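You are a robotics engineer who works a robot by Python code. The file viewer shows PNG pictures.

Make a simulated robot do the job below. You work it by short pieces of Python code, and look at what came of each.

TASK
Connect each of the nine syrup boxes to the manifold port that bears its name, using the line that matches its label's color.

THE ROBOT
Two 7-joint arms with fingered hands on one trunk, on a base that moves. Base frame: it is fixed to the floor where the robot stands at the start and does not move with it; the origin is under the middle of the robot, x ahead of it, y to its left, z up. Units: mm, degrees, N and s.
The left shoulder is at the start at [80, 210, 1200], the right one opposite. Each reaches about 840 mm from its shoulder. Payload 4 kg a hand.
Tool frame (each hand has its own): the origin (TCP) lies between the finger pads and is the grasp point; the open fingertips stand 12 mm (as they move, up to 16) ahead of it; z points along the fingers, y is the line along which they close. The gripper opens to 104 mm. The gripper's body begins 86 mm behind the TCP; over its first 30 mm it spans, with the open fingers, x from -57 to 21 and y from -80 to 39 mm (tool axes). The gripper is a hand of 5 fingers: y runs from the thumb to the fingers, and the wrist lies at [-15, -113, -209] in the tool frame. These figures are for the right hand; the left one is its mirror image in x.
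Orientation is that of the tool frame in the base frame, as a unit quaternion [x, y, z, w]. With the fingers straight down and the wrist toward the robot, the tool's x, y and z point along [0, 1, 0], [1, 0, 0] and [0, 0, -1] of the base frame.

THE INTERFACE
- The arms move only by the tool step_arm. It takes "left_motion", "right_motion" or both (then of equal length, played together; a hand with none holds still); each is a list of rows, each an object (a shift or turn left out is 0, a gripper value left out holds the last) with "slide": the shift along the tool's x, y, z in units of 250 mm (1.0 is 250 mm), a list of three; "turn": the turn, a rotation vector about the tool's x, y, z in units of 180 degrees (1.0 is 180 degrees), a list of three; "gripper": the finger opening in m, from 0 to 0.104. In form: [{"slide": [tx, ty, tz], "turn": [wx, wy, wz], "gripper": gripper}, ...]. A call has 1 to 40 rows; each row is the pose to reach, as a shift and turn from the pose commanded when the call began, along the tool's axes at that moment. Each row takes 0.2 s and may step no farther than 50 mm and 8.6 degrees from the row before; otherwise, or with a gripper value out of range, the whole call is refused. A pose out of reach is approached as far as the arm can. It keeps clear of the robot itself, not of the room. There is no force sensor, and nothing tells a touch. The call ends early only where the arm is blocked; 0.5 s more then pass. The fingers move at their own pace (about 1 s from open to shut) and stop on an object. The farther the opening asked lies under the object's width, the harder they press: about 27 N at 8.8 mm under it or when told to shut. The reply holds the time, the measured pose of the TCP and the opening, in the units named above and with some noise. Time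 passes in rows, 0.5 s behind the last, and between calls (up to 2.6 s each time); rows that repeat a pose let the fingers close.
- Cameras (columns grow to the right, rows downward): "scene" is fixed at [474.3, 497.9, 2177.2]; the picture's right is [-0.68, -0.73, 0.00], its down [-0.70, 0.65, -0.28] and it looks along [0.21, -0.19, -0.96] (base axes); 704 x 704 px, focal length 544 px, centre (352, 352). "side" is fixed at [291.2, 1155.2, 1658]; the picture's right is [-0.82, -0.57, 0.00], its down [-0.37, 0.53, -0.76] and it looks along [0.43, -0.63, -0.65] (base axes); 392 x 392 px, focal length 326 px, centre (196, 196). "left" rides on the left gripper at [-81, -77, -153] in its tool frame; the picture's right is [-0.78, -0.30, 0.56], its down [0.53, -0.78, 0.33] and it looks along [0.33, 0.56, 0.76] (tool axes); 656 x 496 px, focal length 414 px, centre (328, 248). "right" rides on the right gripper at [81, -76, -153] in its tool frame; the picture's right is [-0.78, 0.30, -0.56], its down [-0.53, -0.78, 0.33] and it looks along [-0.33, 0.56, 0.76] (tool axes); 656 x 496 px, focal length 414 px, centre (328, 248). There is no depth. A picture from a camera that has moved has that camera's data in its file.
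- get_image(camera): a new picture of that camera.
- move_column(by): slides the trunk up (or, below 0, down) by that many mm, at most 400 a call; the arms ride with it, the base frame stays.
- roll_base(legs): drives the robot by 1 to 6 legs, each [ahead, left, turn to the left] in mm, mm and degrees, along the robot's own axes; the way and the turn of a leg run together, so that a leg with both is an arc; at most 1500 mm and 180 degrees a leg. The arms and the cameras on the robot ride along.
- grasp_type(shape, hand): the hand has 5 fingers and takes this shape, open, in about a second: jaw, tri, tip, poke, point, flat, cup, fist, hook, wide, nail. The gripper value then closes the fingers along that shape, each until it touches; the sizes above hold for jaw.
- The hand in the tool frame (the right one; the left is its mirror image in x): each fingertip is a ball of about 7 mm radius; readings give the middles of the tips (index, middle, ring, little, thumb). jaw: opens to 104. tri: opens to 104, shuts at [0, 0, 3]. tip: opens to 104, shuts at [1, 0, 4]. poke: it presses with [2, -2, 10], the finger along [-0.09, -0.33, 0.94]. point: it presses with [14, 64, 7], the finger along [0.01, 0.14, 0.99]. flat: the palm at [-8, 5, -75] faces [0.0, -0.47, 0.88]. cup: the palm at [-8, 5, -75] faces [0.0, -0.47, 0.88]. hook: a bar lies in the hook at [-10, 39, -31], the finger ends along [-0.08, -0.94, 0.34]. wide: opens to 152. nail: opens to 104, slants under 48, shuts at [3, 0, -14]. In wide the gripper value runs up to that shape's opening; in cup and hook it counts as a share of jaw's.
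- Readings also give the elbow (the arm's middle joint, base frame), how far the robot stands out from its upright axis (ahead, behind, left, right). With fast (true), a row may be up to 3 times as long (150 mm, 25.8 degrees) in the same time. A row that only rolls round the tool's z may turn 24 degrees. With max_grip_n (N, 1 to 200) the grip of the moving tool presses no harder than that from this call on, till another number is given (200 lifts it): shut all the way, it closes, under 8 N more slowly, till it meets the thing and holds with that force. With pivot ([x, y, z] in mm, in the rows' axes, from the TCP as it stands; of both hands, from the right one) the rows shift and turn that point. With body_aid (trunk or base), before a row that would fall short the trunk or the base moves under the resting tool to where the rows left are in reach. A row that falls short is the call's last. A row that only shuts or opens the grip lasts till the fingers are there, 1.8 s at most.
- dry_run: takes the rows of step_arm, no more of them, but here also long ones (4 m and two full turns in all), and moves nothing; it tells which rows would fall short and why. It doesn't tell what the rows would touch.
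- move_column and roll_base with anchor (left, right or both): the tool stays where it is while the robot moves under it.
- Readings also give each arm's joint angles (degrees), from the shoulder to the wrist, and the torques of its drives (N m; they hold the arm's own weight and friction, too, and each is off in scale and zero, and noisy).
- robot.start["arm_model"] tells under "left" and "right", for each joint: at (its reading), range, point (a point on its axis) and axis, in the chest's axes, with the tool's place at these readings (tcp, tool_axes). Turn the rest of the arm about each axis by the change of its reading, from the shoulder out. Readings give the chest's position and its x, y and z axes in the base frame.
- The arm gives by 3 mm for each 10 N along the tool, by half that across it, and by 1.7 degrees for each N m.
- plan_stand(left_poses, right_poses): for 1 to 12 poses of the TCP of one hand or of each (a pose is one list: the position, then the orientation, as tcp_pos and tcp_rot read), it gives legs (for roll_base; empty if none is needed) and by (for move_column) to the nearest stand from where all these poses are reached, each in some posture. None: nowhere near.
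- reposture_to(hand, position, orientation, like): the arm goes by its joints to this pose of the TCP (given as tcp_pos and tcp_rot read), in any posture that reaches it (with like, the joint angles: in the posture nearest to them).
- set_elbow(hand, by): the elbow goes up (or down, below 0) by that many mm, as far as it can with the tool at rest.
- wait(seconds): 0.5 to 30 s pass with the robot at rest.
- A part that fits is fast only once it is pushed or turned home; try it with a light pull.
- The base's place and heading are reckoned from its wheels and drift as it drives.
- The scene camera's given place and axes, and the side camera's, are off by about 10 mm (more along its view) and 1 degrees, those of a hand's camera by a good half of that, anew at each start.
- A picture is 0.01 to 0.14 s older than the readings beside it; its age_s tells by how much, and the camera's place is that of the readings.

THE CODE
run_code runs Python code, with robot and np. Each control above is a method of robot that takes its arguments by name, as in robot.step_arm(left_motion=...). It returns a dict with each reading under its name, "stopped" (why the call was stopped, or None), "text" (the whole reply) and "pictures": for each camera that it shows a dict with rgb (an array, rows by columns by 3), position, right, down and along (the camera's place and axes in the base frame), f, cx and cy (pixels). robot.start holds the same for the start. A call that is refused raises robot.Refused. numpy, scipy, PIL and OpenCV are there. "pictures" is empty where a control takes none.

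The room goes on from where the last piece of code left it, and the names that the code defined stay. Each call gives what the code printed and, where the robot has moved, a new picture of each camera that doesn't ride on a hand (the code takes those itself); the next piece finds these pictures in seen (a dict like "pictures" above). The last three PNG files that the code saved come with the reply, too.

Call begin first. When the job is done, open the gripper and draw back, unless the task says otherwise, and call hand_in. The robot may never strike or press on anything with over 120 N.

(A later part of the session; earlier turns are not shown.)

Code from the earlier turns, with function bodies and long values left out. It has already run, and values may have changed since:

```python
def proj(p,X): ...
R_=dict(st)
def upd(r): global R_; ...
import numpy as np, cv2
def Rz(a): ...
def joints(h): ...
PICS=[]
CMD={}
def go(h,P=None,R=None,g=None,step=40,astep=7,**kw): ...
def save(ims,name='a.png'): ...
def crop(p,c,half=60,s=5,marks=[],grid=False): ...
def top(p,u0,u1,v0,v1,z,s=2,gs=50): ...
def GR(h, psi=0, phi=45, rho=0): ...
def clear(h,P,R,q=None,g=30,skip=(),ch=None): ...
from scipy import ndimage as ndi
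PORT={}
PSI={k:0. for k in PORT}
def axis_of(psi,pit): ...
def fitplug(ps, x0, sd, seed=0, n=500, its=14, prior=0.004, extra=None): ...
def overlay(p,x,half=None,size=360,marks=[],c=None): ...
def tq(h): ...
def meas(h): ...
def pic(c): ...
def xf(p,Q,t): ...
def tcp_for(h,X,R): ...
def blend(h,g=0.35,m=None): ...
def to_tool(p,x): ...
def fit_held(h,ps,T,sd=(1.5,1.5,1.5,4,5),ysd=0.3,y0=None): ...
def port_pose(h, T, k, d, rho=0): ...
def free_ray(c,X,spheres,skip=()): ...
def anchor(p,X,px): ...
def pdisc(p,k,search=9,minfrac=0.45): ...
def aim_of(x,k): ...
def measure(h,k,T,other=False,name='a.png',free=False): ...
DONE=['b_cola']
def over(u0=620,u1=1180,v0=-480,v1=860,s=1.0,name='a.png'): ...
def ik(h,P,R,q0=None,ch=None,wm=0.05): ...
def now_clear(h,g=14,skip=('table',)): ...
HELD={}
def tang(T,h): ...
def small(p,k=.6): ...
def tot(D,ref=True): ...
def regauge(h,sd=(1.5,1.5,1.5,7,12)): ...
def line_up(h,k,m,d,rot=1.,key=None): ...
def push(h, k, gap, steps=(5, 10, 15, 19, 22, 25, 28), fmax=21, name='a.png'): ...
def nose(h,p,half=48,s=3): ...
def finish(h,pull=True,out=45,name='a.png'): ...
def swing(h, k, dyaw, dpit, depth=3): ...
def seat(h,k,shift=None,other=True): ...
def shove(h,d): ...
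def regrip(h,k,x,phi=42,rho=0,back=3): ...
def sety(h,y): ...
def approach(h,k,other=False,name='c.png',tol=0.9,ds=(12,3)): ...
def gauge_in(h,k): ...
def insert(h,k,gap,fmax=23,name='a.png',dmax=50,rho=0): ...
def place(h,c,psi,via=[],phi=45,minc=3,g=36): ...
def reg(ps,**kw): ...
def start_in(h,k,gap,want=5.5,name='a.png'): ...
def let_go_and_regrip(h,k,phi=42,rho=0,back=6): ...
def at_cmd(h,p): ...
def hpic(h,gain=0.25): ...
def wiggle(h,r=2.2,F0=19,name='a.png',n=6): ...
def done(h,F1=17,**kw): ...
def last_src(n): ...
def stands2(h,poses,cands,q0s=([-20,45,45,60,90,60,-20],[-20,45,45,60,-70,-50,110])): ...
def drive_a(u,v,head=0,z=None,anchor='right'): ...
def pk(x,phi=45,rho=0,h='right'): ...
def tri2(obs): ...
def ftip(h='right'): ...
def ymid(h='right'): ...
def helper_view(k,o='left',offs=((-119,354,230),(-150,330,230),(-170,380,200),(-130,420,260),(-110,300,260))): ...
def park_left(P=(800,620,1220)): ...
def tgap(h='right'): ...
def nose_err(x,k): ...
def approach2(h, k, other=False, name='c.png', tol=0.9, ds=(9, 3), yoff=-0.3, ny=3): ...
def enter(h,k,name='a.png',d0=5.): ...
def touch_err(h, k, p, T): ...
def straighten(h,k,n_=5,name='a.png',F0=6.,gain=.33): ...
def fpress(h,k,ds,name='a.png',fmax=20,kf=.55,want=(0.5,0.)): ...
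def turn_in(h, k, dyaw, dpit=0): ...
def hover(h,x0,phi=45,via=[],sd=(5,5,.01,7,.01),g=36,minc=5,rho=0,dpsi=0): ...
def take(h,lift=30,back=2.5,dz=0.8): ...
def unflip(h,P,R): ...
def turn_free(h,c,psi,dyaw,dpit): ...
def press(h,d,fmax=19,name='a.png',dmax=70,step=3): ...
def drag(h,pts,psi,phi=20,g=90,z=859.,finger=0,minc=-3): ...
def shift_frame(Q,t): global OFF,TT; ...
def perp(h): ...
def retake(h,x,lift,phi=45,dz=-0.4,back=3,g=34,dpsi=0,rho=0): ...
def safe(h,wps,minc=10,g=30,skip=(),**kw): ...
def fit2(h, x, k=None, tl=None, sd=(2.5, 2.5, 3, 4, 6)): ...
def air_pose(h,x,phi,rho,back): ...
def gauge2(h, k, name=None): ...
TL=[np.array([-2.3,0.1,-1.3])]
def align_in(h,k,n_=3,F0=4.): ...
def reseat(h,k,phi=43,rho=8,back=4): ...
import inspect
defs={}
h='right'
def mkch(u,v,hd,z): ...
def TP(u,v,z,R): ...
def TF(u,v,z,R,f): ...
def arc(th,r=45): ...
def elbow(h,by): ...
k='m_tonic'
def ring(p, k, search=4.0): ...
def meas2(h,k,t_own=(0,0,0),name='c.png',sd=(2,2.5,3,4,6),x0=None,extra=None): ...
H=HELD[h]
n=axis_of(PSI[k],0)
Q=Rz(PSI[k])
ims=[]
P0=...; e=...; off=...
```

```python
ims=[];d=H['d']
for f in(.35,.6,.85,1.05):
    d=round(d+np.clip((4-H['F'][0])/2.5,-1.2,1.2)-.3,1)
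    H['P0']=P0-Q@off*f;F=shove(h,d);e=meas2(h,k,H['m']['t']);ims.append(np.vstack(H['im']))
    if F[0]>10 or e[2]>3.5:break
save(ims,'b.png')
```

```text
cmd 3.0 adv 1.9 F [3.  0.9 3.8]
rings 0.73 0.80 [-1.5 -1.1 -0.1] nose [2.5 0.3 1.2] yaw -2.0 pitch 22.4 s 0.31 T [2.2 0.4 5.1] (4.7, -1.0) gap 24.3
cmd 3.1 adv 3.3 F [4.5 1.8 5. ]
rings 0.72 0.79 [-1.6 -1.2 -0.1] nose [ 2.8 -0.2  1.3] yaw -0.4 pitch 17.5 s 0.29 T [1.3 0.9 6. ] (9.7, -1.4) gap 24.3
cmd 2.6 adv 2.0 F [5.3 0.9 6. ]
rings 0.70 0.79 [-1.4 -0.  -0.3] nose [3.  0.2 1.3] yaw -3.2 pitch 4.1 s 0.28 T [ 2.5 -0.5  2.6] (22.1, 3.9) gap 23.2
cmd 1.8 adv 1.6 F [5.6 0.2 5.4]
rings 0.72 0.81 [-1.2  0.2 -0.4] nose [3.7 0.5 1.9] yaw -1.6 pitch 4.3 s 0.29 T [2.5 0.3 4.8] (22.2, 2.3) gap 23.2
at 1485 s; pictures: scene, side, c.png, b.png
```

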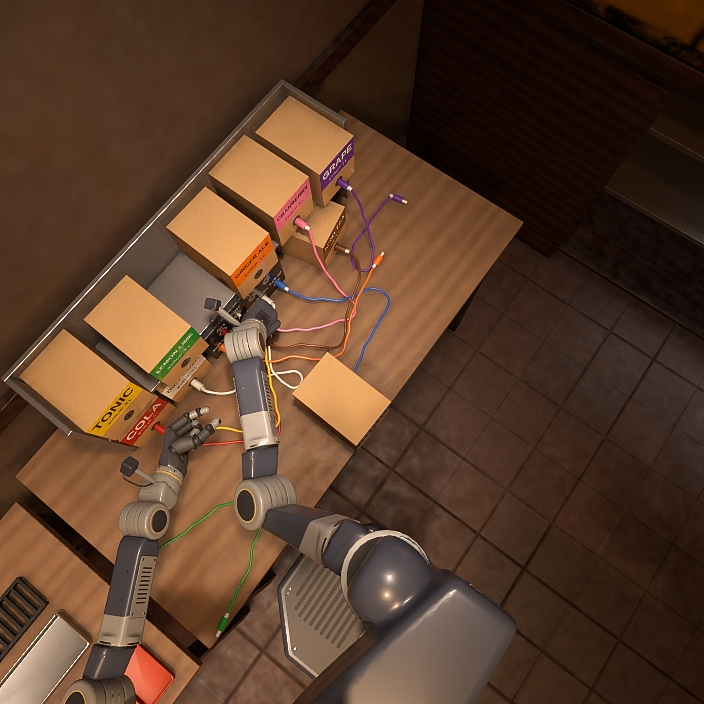

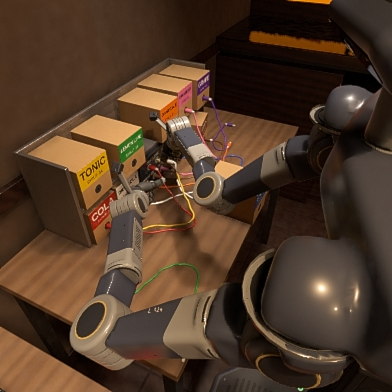

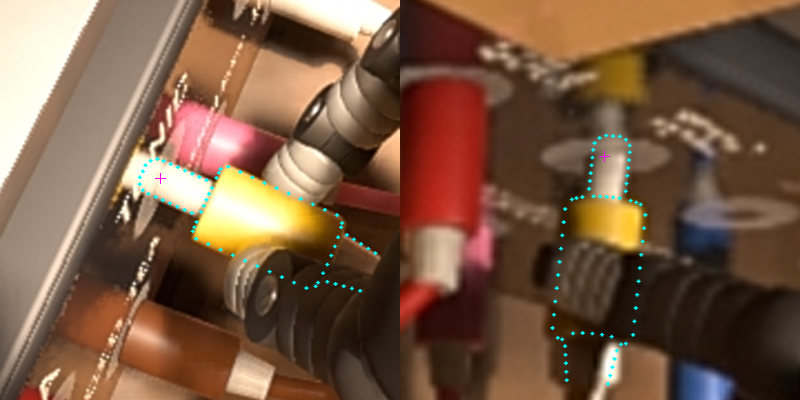

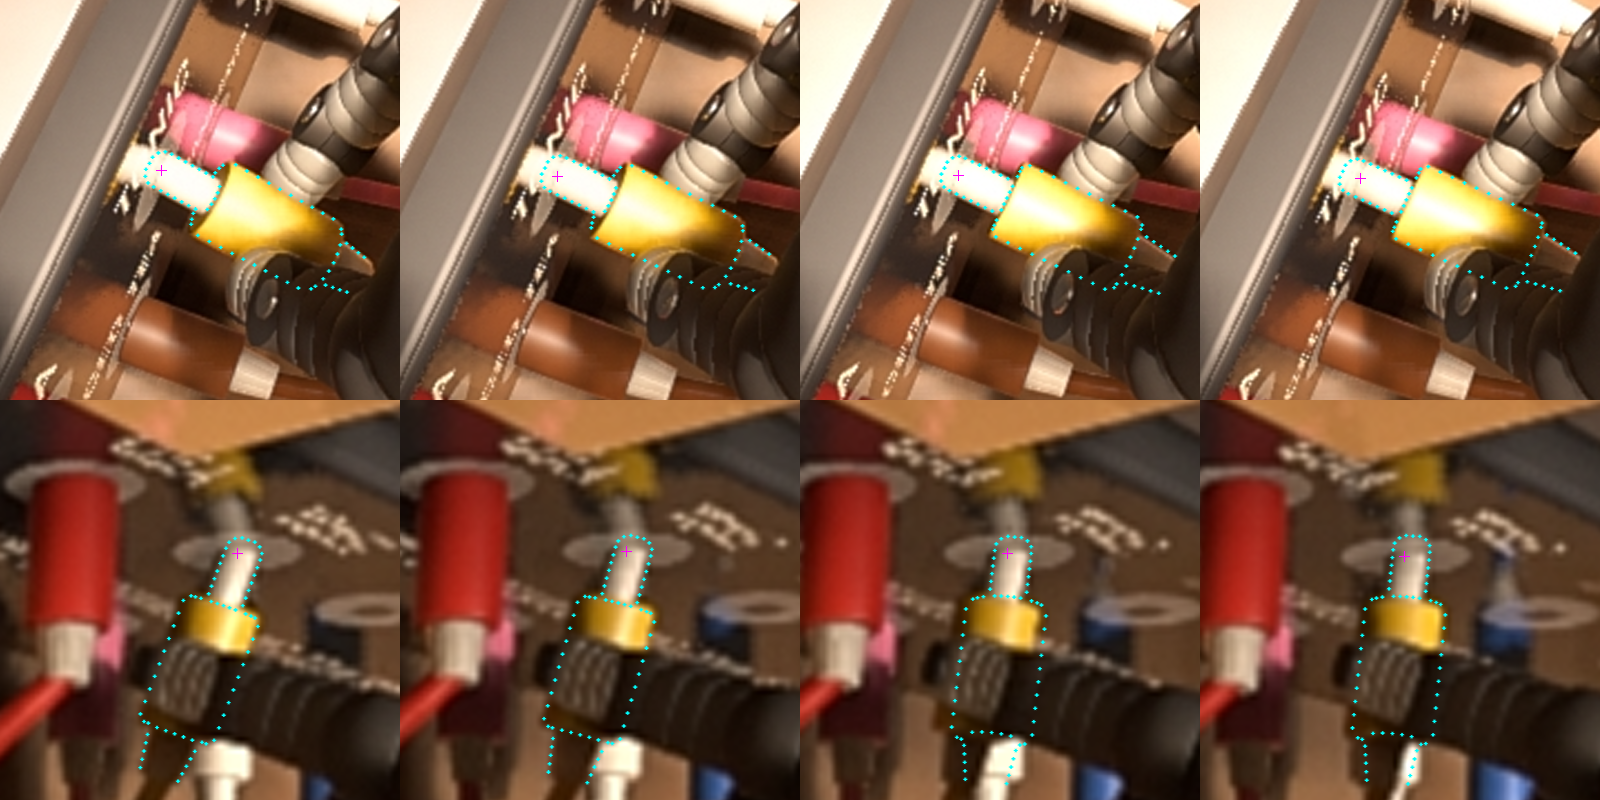

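```python
ims=[];Pb=H['P0'].copy()
for dz,dd in((-1.5,1.),(-2.5,2.5),(-2.5,4.5)):
    H['P0']=Pb+[0,0,dz];F=shove(h,round(d+dd,1));e=meas2(h,k,H['m']['t']);ims.append(np.vstack(H['im']))
    if F[0]>10 or e[2]>3.5 or e[0]>7:break
save(ims,'b.png')
```

```text
cmd 2.8 adv 1.7 F [ 7.1 -0.4  4.6]
rings 0.70 0.79 [-1.4 -0.5 -0.2] nose [4.1 0.3 2.1] yaw -0.7 pitch 3.8 s 0.29 T [ 2.8 -0.3  3.8] (22.7, 1.5) gap 23.2
cmd 4.3 adv 6.4 F [ 6.5 -1.2  4.2]
rings 0.71 0.85 [-0.5 -1.4  0.1] nose [ 6.9 -0.   1.2] yaw -0.7 pitch 1.7 s 0.30 T [ 2.5 -0.9  3. ] (24.8, 2.0) gap 23.2
cmd 6.3 adv 5.9 F [ 7.3 -1.7  3.7]
rings 0.69 0.87 [-1.3 -0.8 -0.2] nose [ 7.2 -0.1  0.7] yaw -2.7 pitch -2.2 s 0.27 T [ 2.6 -1.2  2.2] (28.2, 4.7) gap 25.1
at 1487 s; pictures: scene, side, c.png, b.png
```

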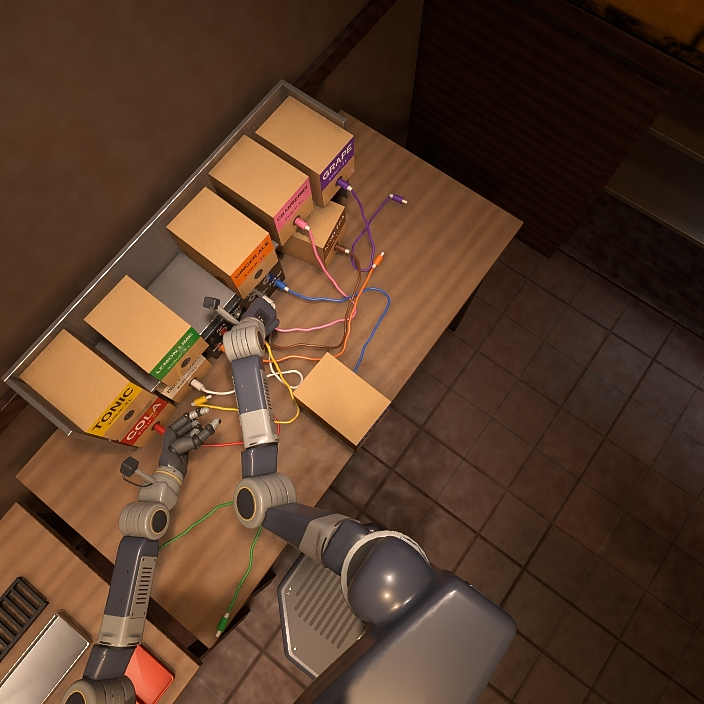

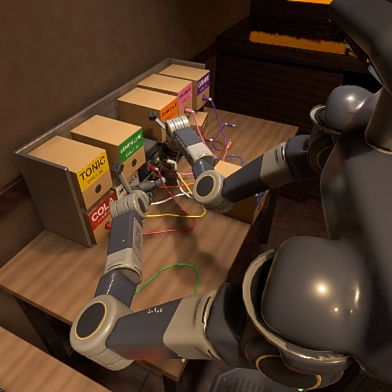

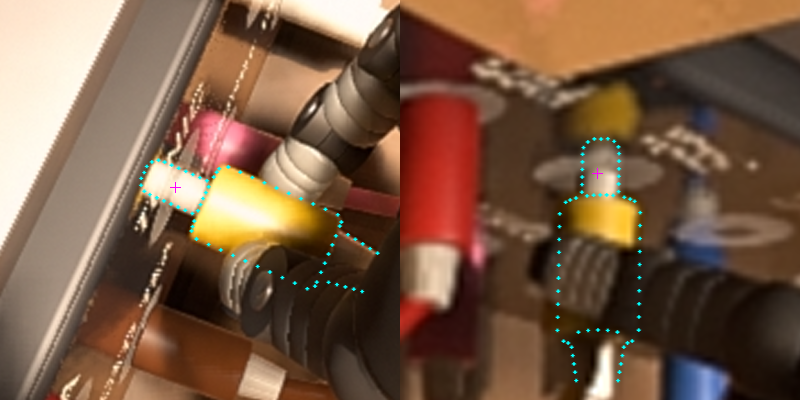

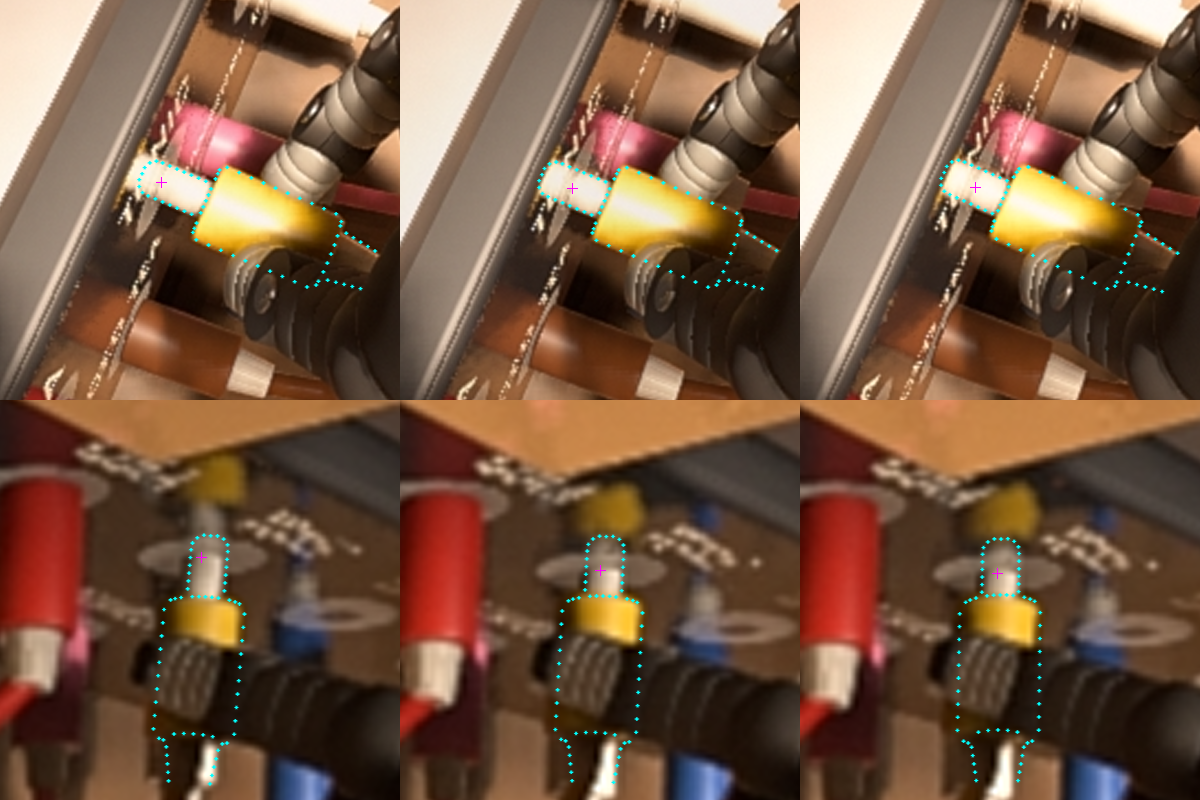

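```python
def press2(h,k,steps=8,fmax=19,step=2.5,name='b.png'):
    H=HELD[h];Q=Rz(PSI[k]);ims=[];home=False;n=axis_of(PSI[k],0)
    def ex(X,A):
        t=(PORT[k]+n*2-X[:,:3])@n/(A@n);M=X[:,:3]+A*t[:,None]-PORT[k]-n*2;return 0.004*(np.linalg.norm(M,axis=1)/.6)**2
    for i in range(steps):
        Fn=np.clip(H['F'][0]+3,6,16)-6;x=H['m']['xx'];yw=x[3]-PSI[k];pt=x[4]
        H['fb']=np.clip(H.get('fb',0)+.2*np.clip(yw,-4,4),-2.5,2.5);H['fz']=np.clip(H.get('fz',0)+.12*np.clip(pt-1,-5,5),-2,2)
        H['bias']=Q@np.array([0,.12*Fn+H['fb'],.06*Fn+H['fz']]);H['P0']=H['Pb']+H['bias']
        F=shove(h,round(H['d']+step,1));e=meas2(h,k,H['m']['t'],extra=ex);ims.append(np.vstack(H['im']));H['dep']=e[0]
        if e[0]>12.8: home=True;break
        if F[0]>fmax:break
    save(ims[-4:],name);print('HOME' if home else 'NOT home');return home
H['Pb']=H['P0'].copy();home=press2(h,k);print(now_clear(h,skip=('rack','table')))
```

```text
cmd 8.8 adv 6.6 F [11.8 -2.7  2.9]
rings 0.70 0.83 [-2.2 -1.4 -0.1] nose [ 7.6 -0.6 -0.2] yaw -1.2 pitch -0.6 s 0.28 T [ 1.6 -1.   3.1] (26.9, 2.9) gap 25.1
cmd 11.3 adv 7.9 F [15.5 -3.4  2.7]
rings 0.74 0.86 [-3.1 -2.1 -0.1] nose [ 6.4 -0.4 -0.2] yaw -1.7 pitch -10.3 s 0.25 T [ 1.7 -2.6 -1.1] (36.3, 5.3) gap 22.9
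cmd 13.8 adv 9.7 F [19.9 -3.1  0.6]
rings 0.69 0.85 [-4.4 -2.3 -0.2] nose [ 5.7 -0.4  0.1] yaw -0.8 pitch -15.8 s 0.25 T [ 1.6 -3.5 -4.3] (41.8, 5.3) gap 23.7
NOT home
(12.9, 'ginger', 11)
at 1489 s; pictures: scene, side, c.png, b.png
```

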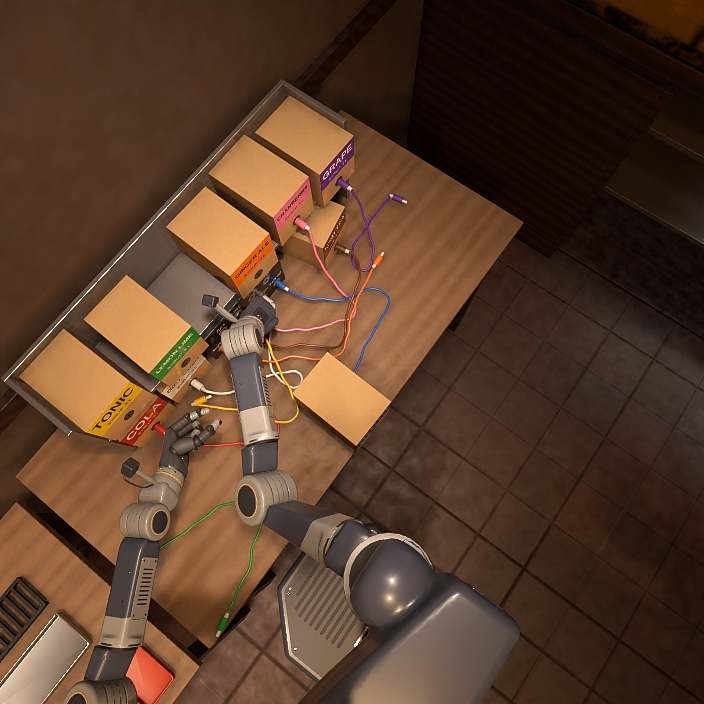

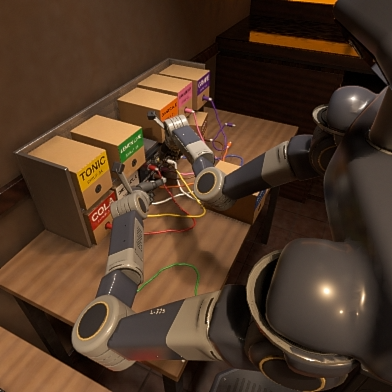

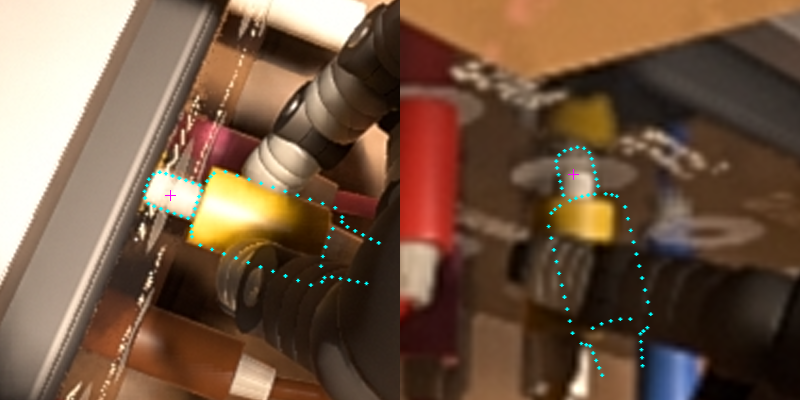

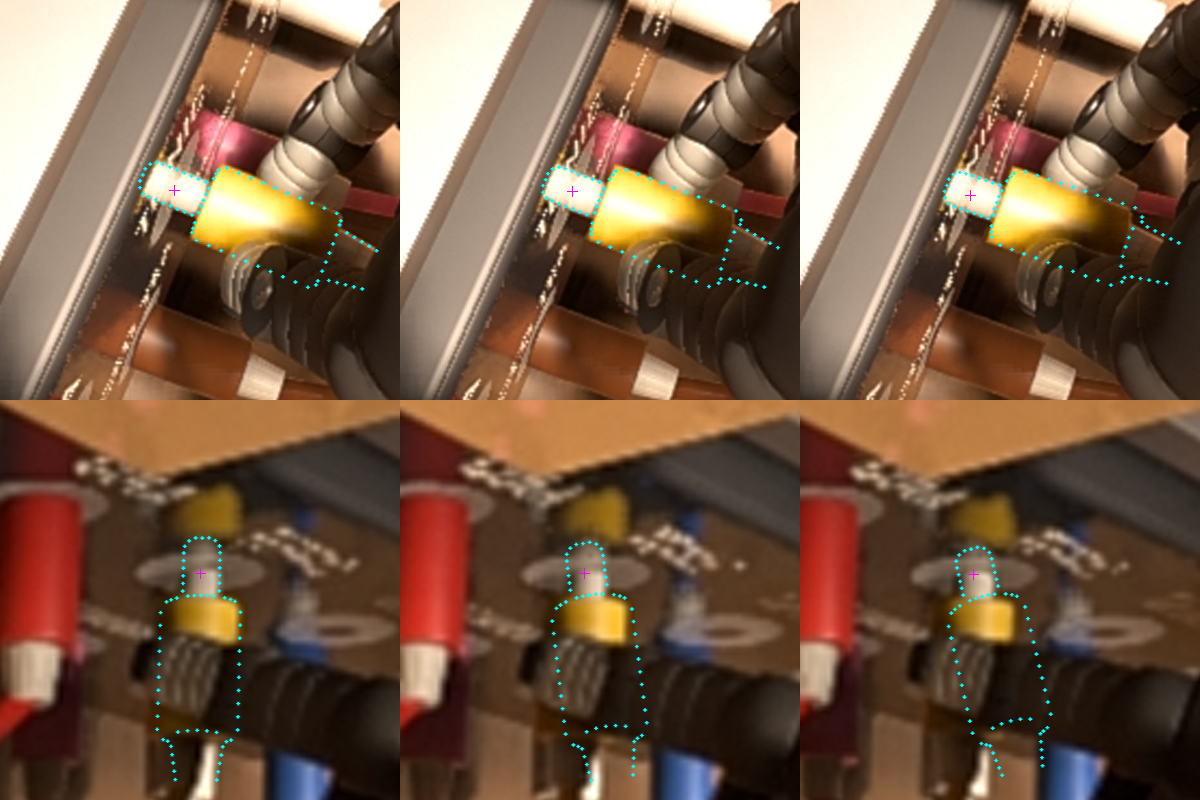

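```python
H['bias']=H['bias']*.3;H['P0']=H['Pb']+H['bias'];F=shove(h,round(H['d']-7,1))
H['T']=to_tool({'tool':CMD[h]},np.r_[PORT[k]-n*(28.4-7.3),PSI[k],0]);H['dep']=7.3
print(gauge2(h,k,'b.png'),ftip())
pl=pic('left');pr=pic(h);save([crop(pl,proj(pl,PORT[k]-n*12),28,10),crop(pr,proj(pr,PORT[k]-n*16),56,5)],'c.png')
```

```text
cmd 6.8 adv 9.2 F [7.9 0.5 1.1]
own: port not seen
None (array([ 1.6, 12.6,  3.4]), array([ -3. , -11.1,   0.9]), 6.8)
at 1489 s; pictures: scene, side, c.png
```

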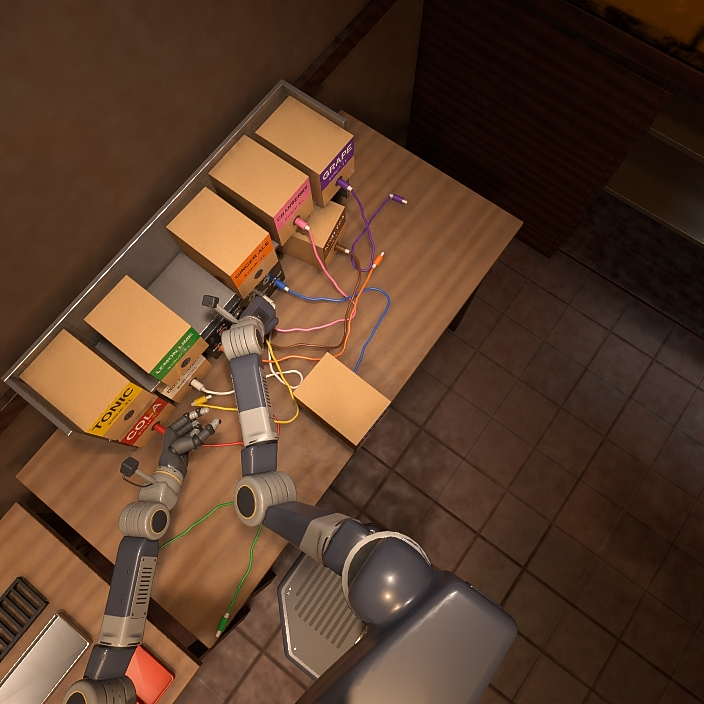

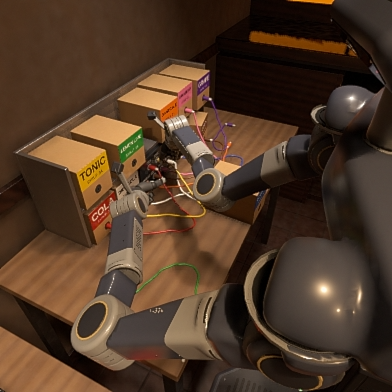

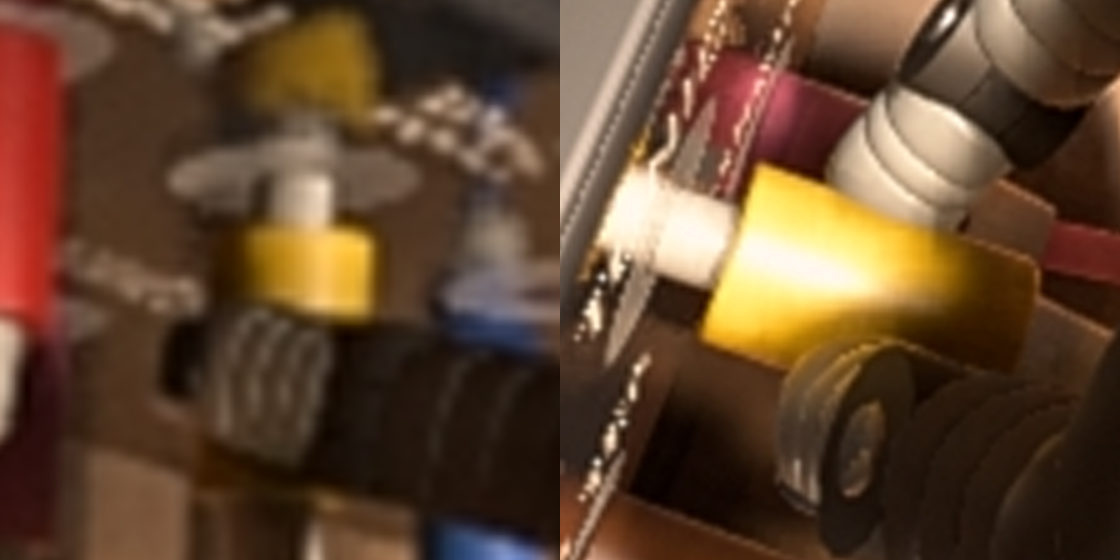

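```python
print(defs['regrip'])
R=GR(h,PSI[k],43,4);c=PORT[k]-n*(28.4-7.3)
for dd in(0,12): P=tcp_for(h,c,R)+n*dd;q,e,m_=ik(h,P,R);print(clear(h,P,R,q,14,skip=('rack',)),m_,q)
shove(h,round(H['d']-2.5,1))
d0=reseat(h,k,phi=43,rho=4,back=4)
```

```text
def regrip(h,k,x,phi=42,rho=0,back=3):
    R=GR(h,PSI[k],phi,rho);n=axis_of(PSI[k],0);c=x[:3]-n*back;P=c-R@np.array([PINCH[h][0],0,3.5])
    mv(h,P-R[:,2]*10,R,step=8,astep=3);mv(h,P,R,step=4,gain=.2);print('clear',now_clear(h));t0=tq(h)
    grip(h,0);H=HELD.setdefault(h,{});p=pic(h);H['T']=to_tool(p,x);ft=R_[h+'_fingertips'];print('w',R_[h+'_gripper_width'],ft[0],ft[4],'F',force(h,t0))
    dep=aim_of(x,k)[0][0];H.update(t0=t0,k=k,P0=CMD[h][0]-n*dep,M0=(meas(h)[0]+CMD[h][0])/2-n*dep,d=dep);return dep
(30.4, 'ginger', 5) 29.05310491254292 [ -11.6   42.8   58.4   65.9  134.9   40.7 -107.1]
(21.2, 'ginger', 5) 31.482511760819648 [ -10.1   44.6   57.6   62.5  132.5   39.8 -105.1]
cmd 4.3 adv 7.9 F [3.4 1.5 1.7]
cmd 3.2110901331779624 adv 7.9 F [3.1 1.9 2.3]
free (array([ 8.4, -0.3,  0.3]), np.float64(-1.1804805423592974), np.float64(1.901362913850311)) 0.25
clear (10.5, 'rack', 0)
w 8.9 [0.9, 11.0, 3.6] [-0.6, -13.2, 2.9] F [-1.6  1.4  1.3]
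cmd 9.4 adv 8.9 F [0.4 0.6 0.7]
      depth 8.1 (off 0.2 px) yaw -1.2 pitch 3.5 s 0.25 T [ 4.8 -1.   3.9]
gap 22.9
at 1498 s; pictures: scene, side, c.png
```

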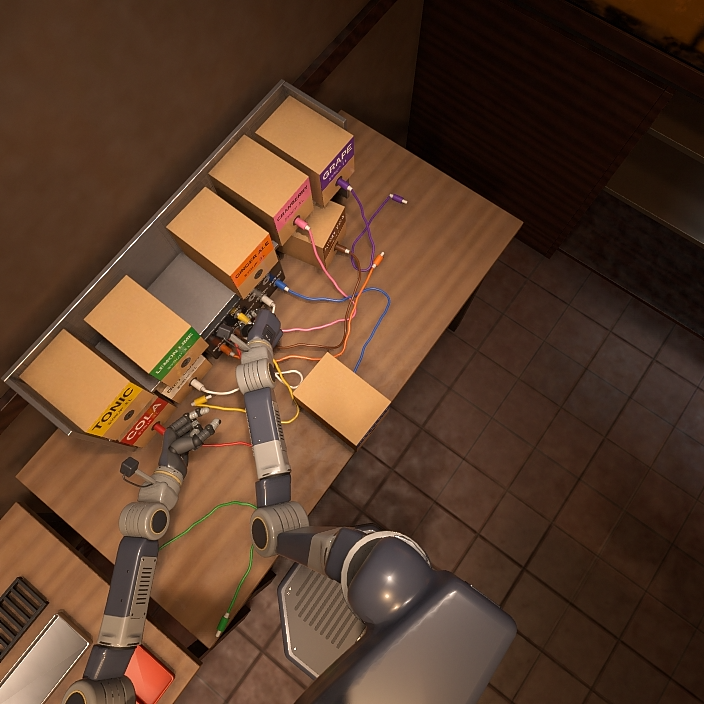

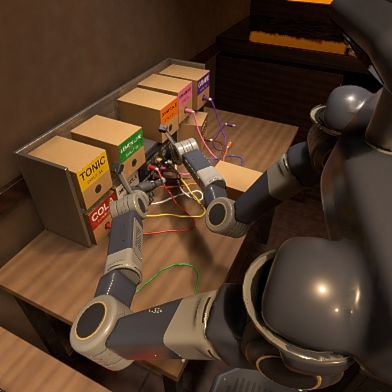

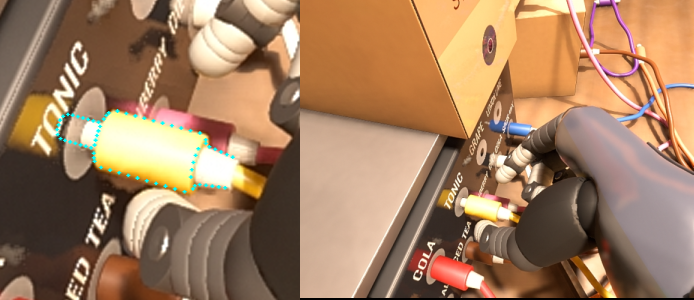

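```python
g=gauge2(h,k,'b.png');print(ftip())
home=press(h,HELD[h]['d']+3)
```

```text
gauge2 depth 8.3 yaw -1.1 pitch 2.7 s 0.21 left port True
(array([ 0.9, 11. ,  3.6]), array([ -0.1, -11.9,   2.9]), 8.1)
cmd 12.4 adv 10.5 F [ 6.9 -0.8 -0.3]
      depth 8.1 (off 0.7 px) yaw -0.2 pitch 2.1 s 0.25 T [ 4.4 -1.2  3.1]
cmd 15.4 adv 10.0 F [7.6 2.2 0.6]
      depth 8.6 (off 0.2 px) yaw -0.3 pitch 0.5 s 0.24 T [ 4.1 -1.4  2.6]
cmd 18.4 adv 12.9 F [13.5 -0.4 -0.6]
      depth 9.9 (off 1.4 px) yaw 0.5 pitch 2.3 s 0.24 T [ 3.8 -1.4  2.2]
cmd 21.4 adv 14.2 F [17.  -0.6 -1.1]
      depth 10.9 (off 3.3 px) yaw 0.6 pitch 4.7 s 0.23 T [ 3.8 -1.1  1.8]
cmd 24.4 adv 17.9 F [18.7 -2.1 -1.2]
      depth 15.1 (off 3.6 px) yaw 0.4 pitch 5.0 s 0.21 T [ 3.9 -1.2  2.1]
HOME bias [0.  1.1 1.2] gap 22.4
at 1501 s; pictures: scene, side, b.png, a.png
```

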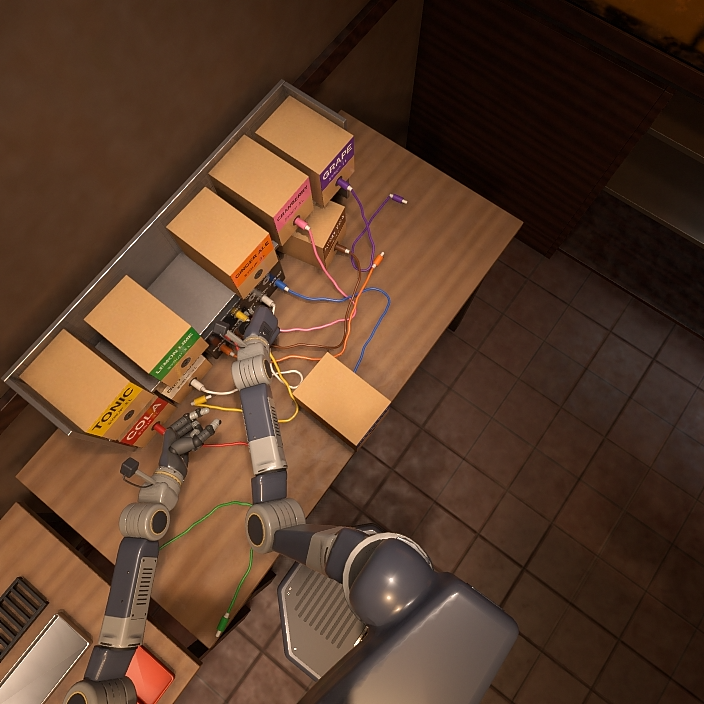

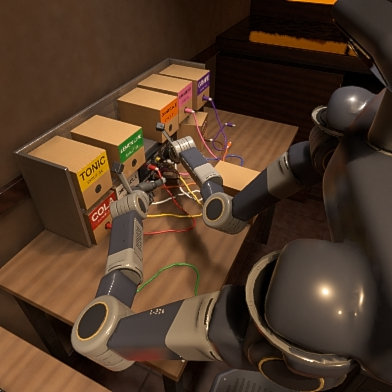

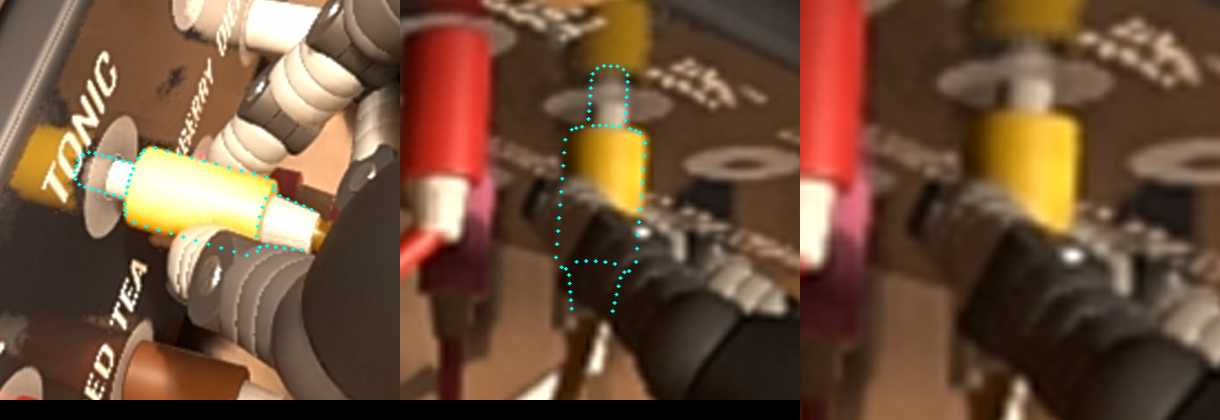

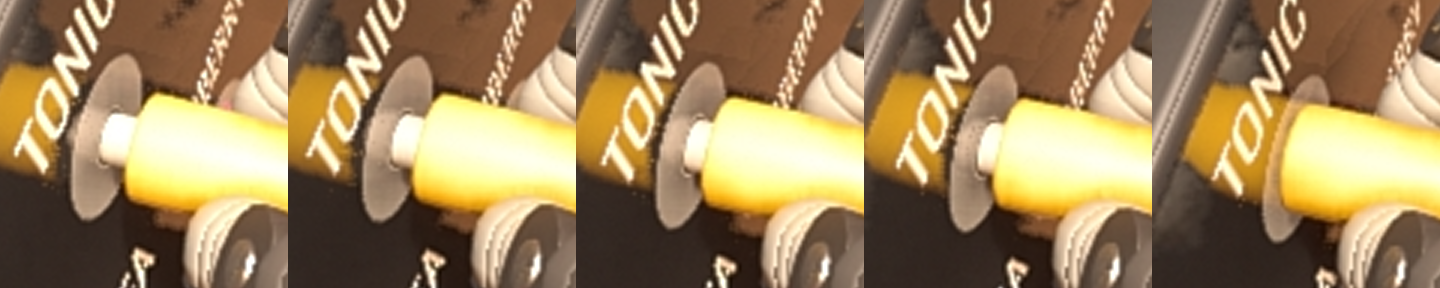

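```python
done(h);print(DONE)
park_left((800,860,1200))
R=GR(h,0,42)
safe(h,[(CMD[h][0]+[-30,10,50],CMD[h][1]),(np.array([915,420,1020.]),R)],minc=10);blend(h,.6);print(joints(h))
p=hpic(h);ps=pic('scene')
save([p],'b.png');save([top(ps,620,1080,100,860,858,s=2)],'c.png')
```

```text
cmd 24.9 adv 18.4 F [16.6 -1.2 -0.2]
      depth 15.1 (off 4.1 px) yaw 0.2 pitch 4.5 s 0.21 T [ 3.6 -1.2  1.8]
eased [-0.4  5.3  0.8] adv 16.5
pull [-3.5  5.3  0.9] adv 16.0
['b_cola', 'm_cran', 'b_cran', 'b_diet', 'm_diet', 'm_sour', 'b_tea', 'm_tea', 'b_grape', 'm_ginger', 'm_cola', 'm_tonic']
check left clear (90.9, 'bottles', 21, array([ 864.7,  606.8, 1122.1])) margin 30 ikerr 0.0 qend [ 73.1  54.9 -57.6 100.8 106.5 -85.1  63.9]
check right clear (42.7, 'ginger', 0, array([ 979. ,  225.2, 1001.6])) margin 21 ikerr 0.0 qend [-46.3  19.4  41.2 103.  127.1  79.  -79.9]
[-65.4  30.4  68.9 103.4 118.1  67.6 -86.8]
at 1511 s; pictures: scene, side, a.png, b.png, c.png
```

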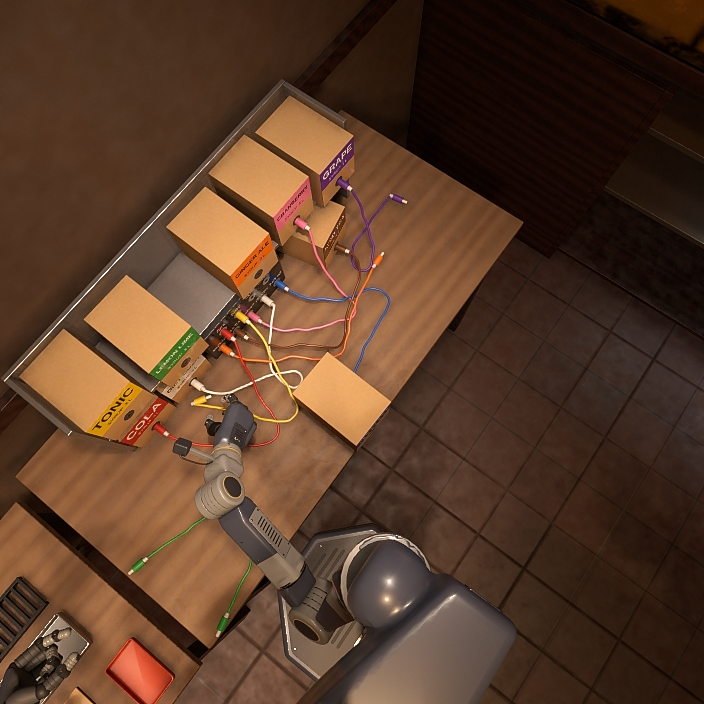

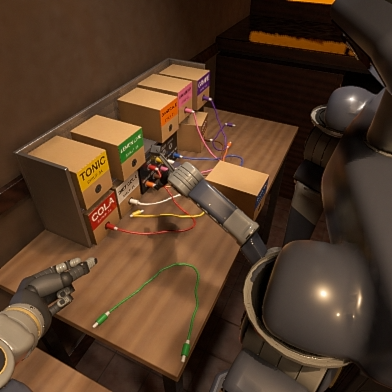

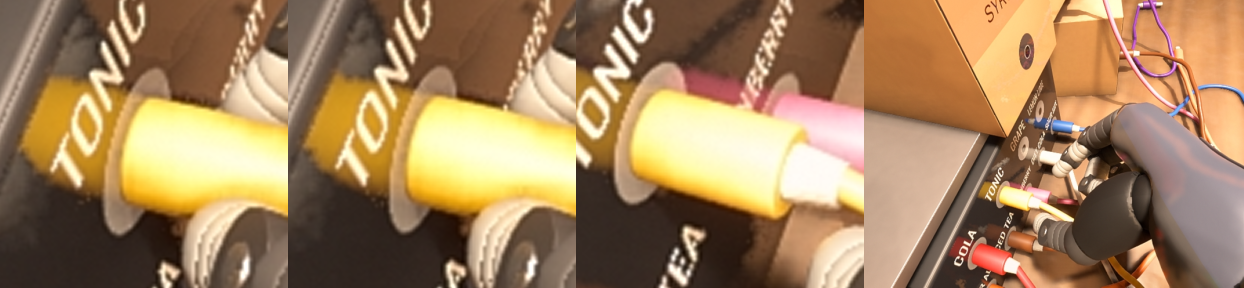

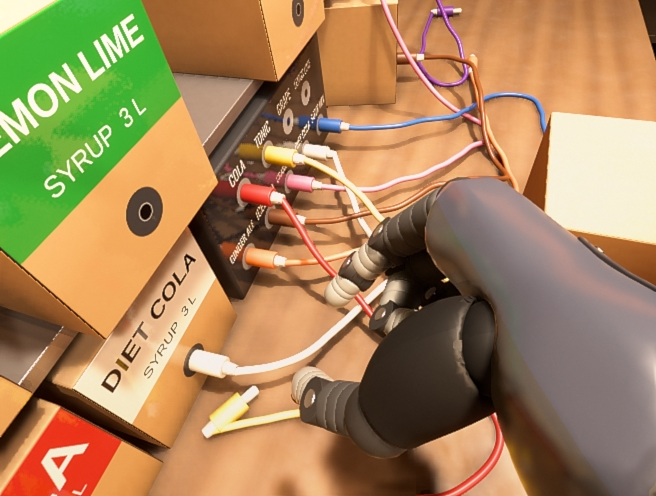

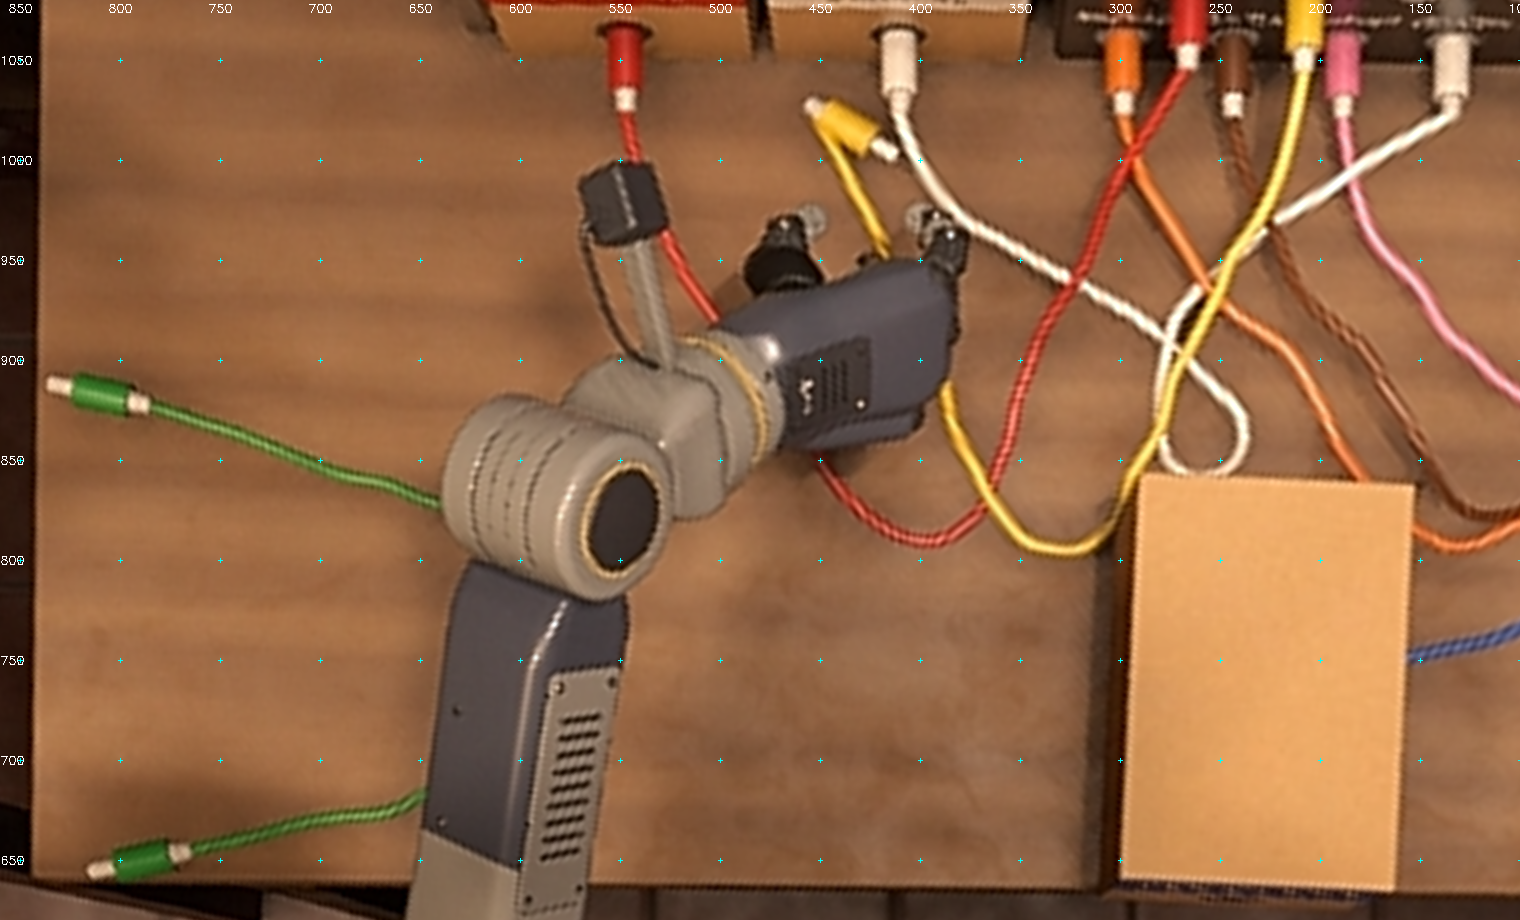

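```python
R=GR(h,-20,28)
safe(h,[(np.array([850,370,960.]),R)],minc=10);blend(h,.6)
upd(robot.grasp_type(shape='poke',hand=h));print(R_['right_fingertips'],joints(h))
fi=np.array(R_['right_fingertips'][0])
for uv in((835,335),(770,352)): print(clear(h,TF(*uv,859.5,R,fi),R,None,20,skip=('table',)))
print([(R@(np.array(f)-fi)).round(0) for f in R_['right_fingertips']])
safe(h,[(TF(842,345,905,R,fi),R)],minc=8,g=20);blend(h,.6)
p=hpic(h);save([p,top(p,760,920,280,440,855,s=3,gs=20)],'c.png')
```

```text
check right clear (33.4, 'sour', 3, array([850., 370., 960.])) margin 28 ikerr 0.0 qend [-56.6  27.4  64.1  96.9 113.9  86.7 -77.8]
[[1.2, 11.6, 6.0], [-9.6, -3.3, -45.0], [-25.0, -6.8, -49.2], [-37.1, -9.3, -55.6], [36.6, 38.9, -31.3]] [-61.   33.7  74.   97.4 108.3  80.7 -80.9]
(3.9, 'sour', 5)
(18.0, 'sour', 5)
[array([0., 0., 0.]), array([-26.,  25.,  40.]), array([-40.,  34.,  36.]), array([-52.,  41.,  36.]), array([  4., -30.,  50.])]
check right clear (14.2, 'sour', 5, array([842.3, 357.2, 909.7])) margin 34 ikerr 0.0 qend [-61.7  22.3  71.6  92.9 117.3  81.  -71.8]
at 1515 s; pictures: scene, side, c.png
```

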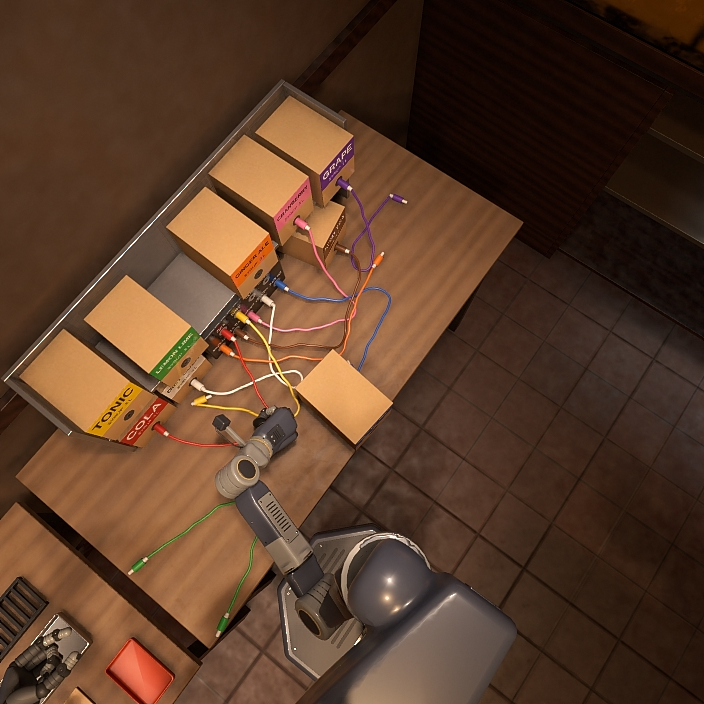

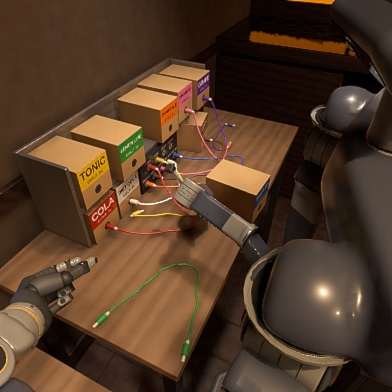

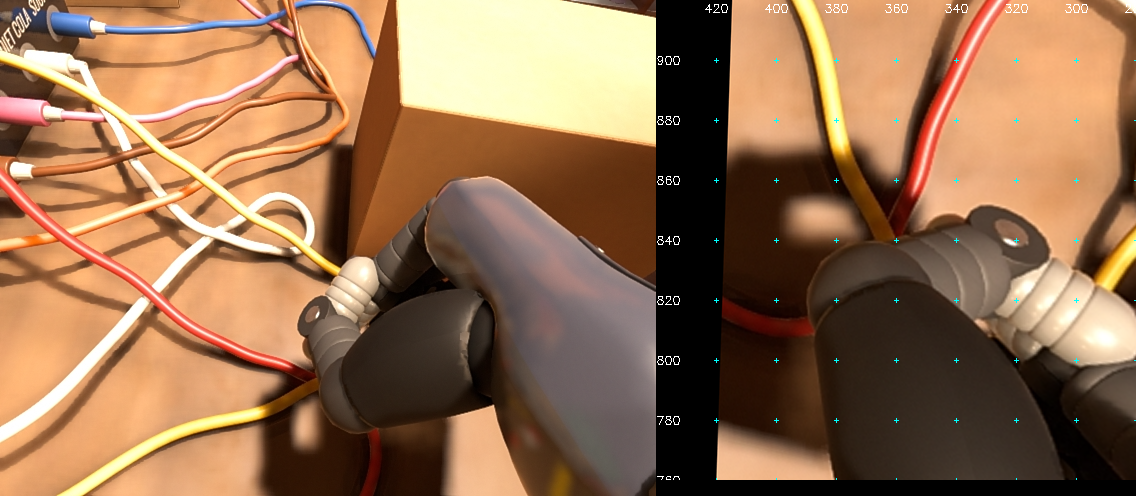

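```python
r=upd(robot.wait(seconds=1));print(R_['right_fingertips'],R_['right_gripper_width'])
ps=pic('scene');save([top(ps,600,860,140,340,982,s=3,gs=20),top(PICS[-3] if PICS[-3]['cam']=='scene' else [q for q in PICS if q['cam']=='scene'][-2],600,860,140,340,982,s=3,gs=20)],'c.png')
```

```text
[[3.6, -9.6, -0.4], [-8.8, -3.4, -46.5], [-24.8, -7.2, -55.2], [-37.5, -9.2, -60.9], [15.5, 5.4, -38.0]] 0.0
at 1516 s; pictures: scene, side, c.png
```

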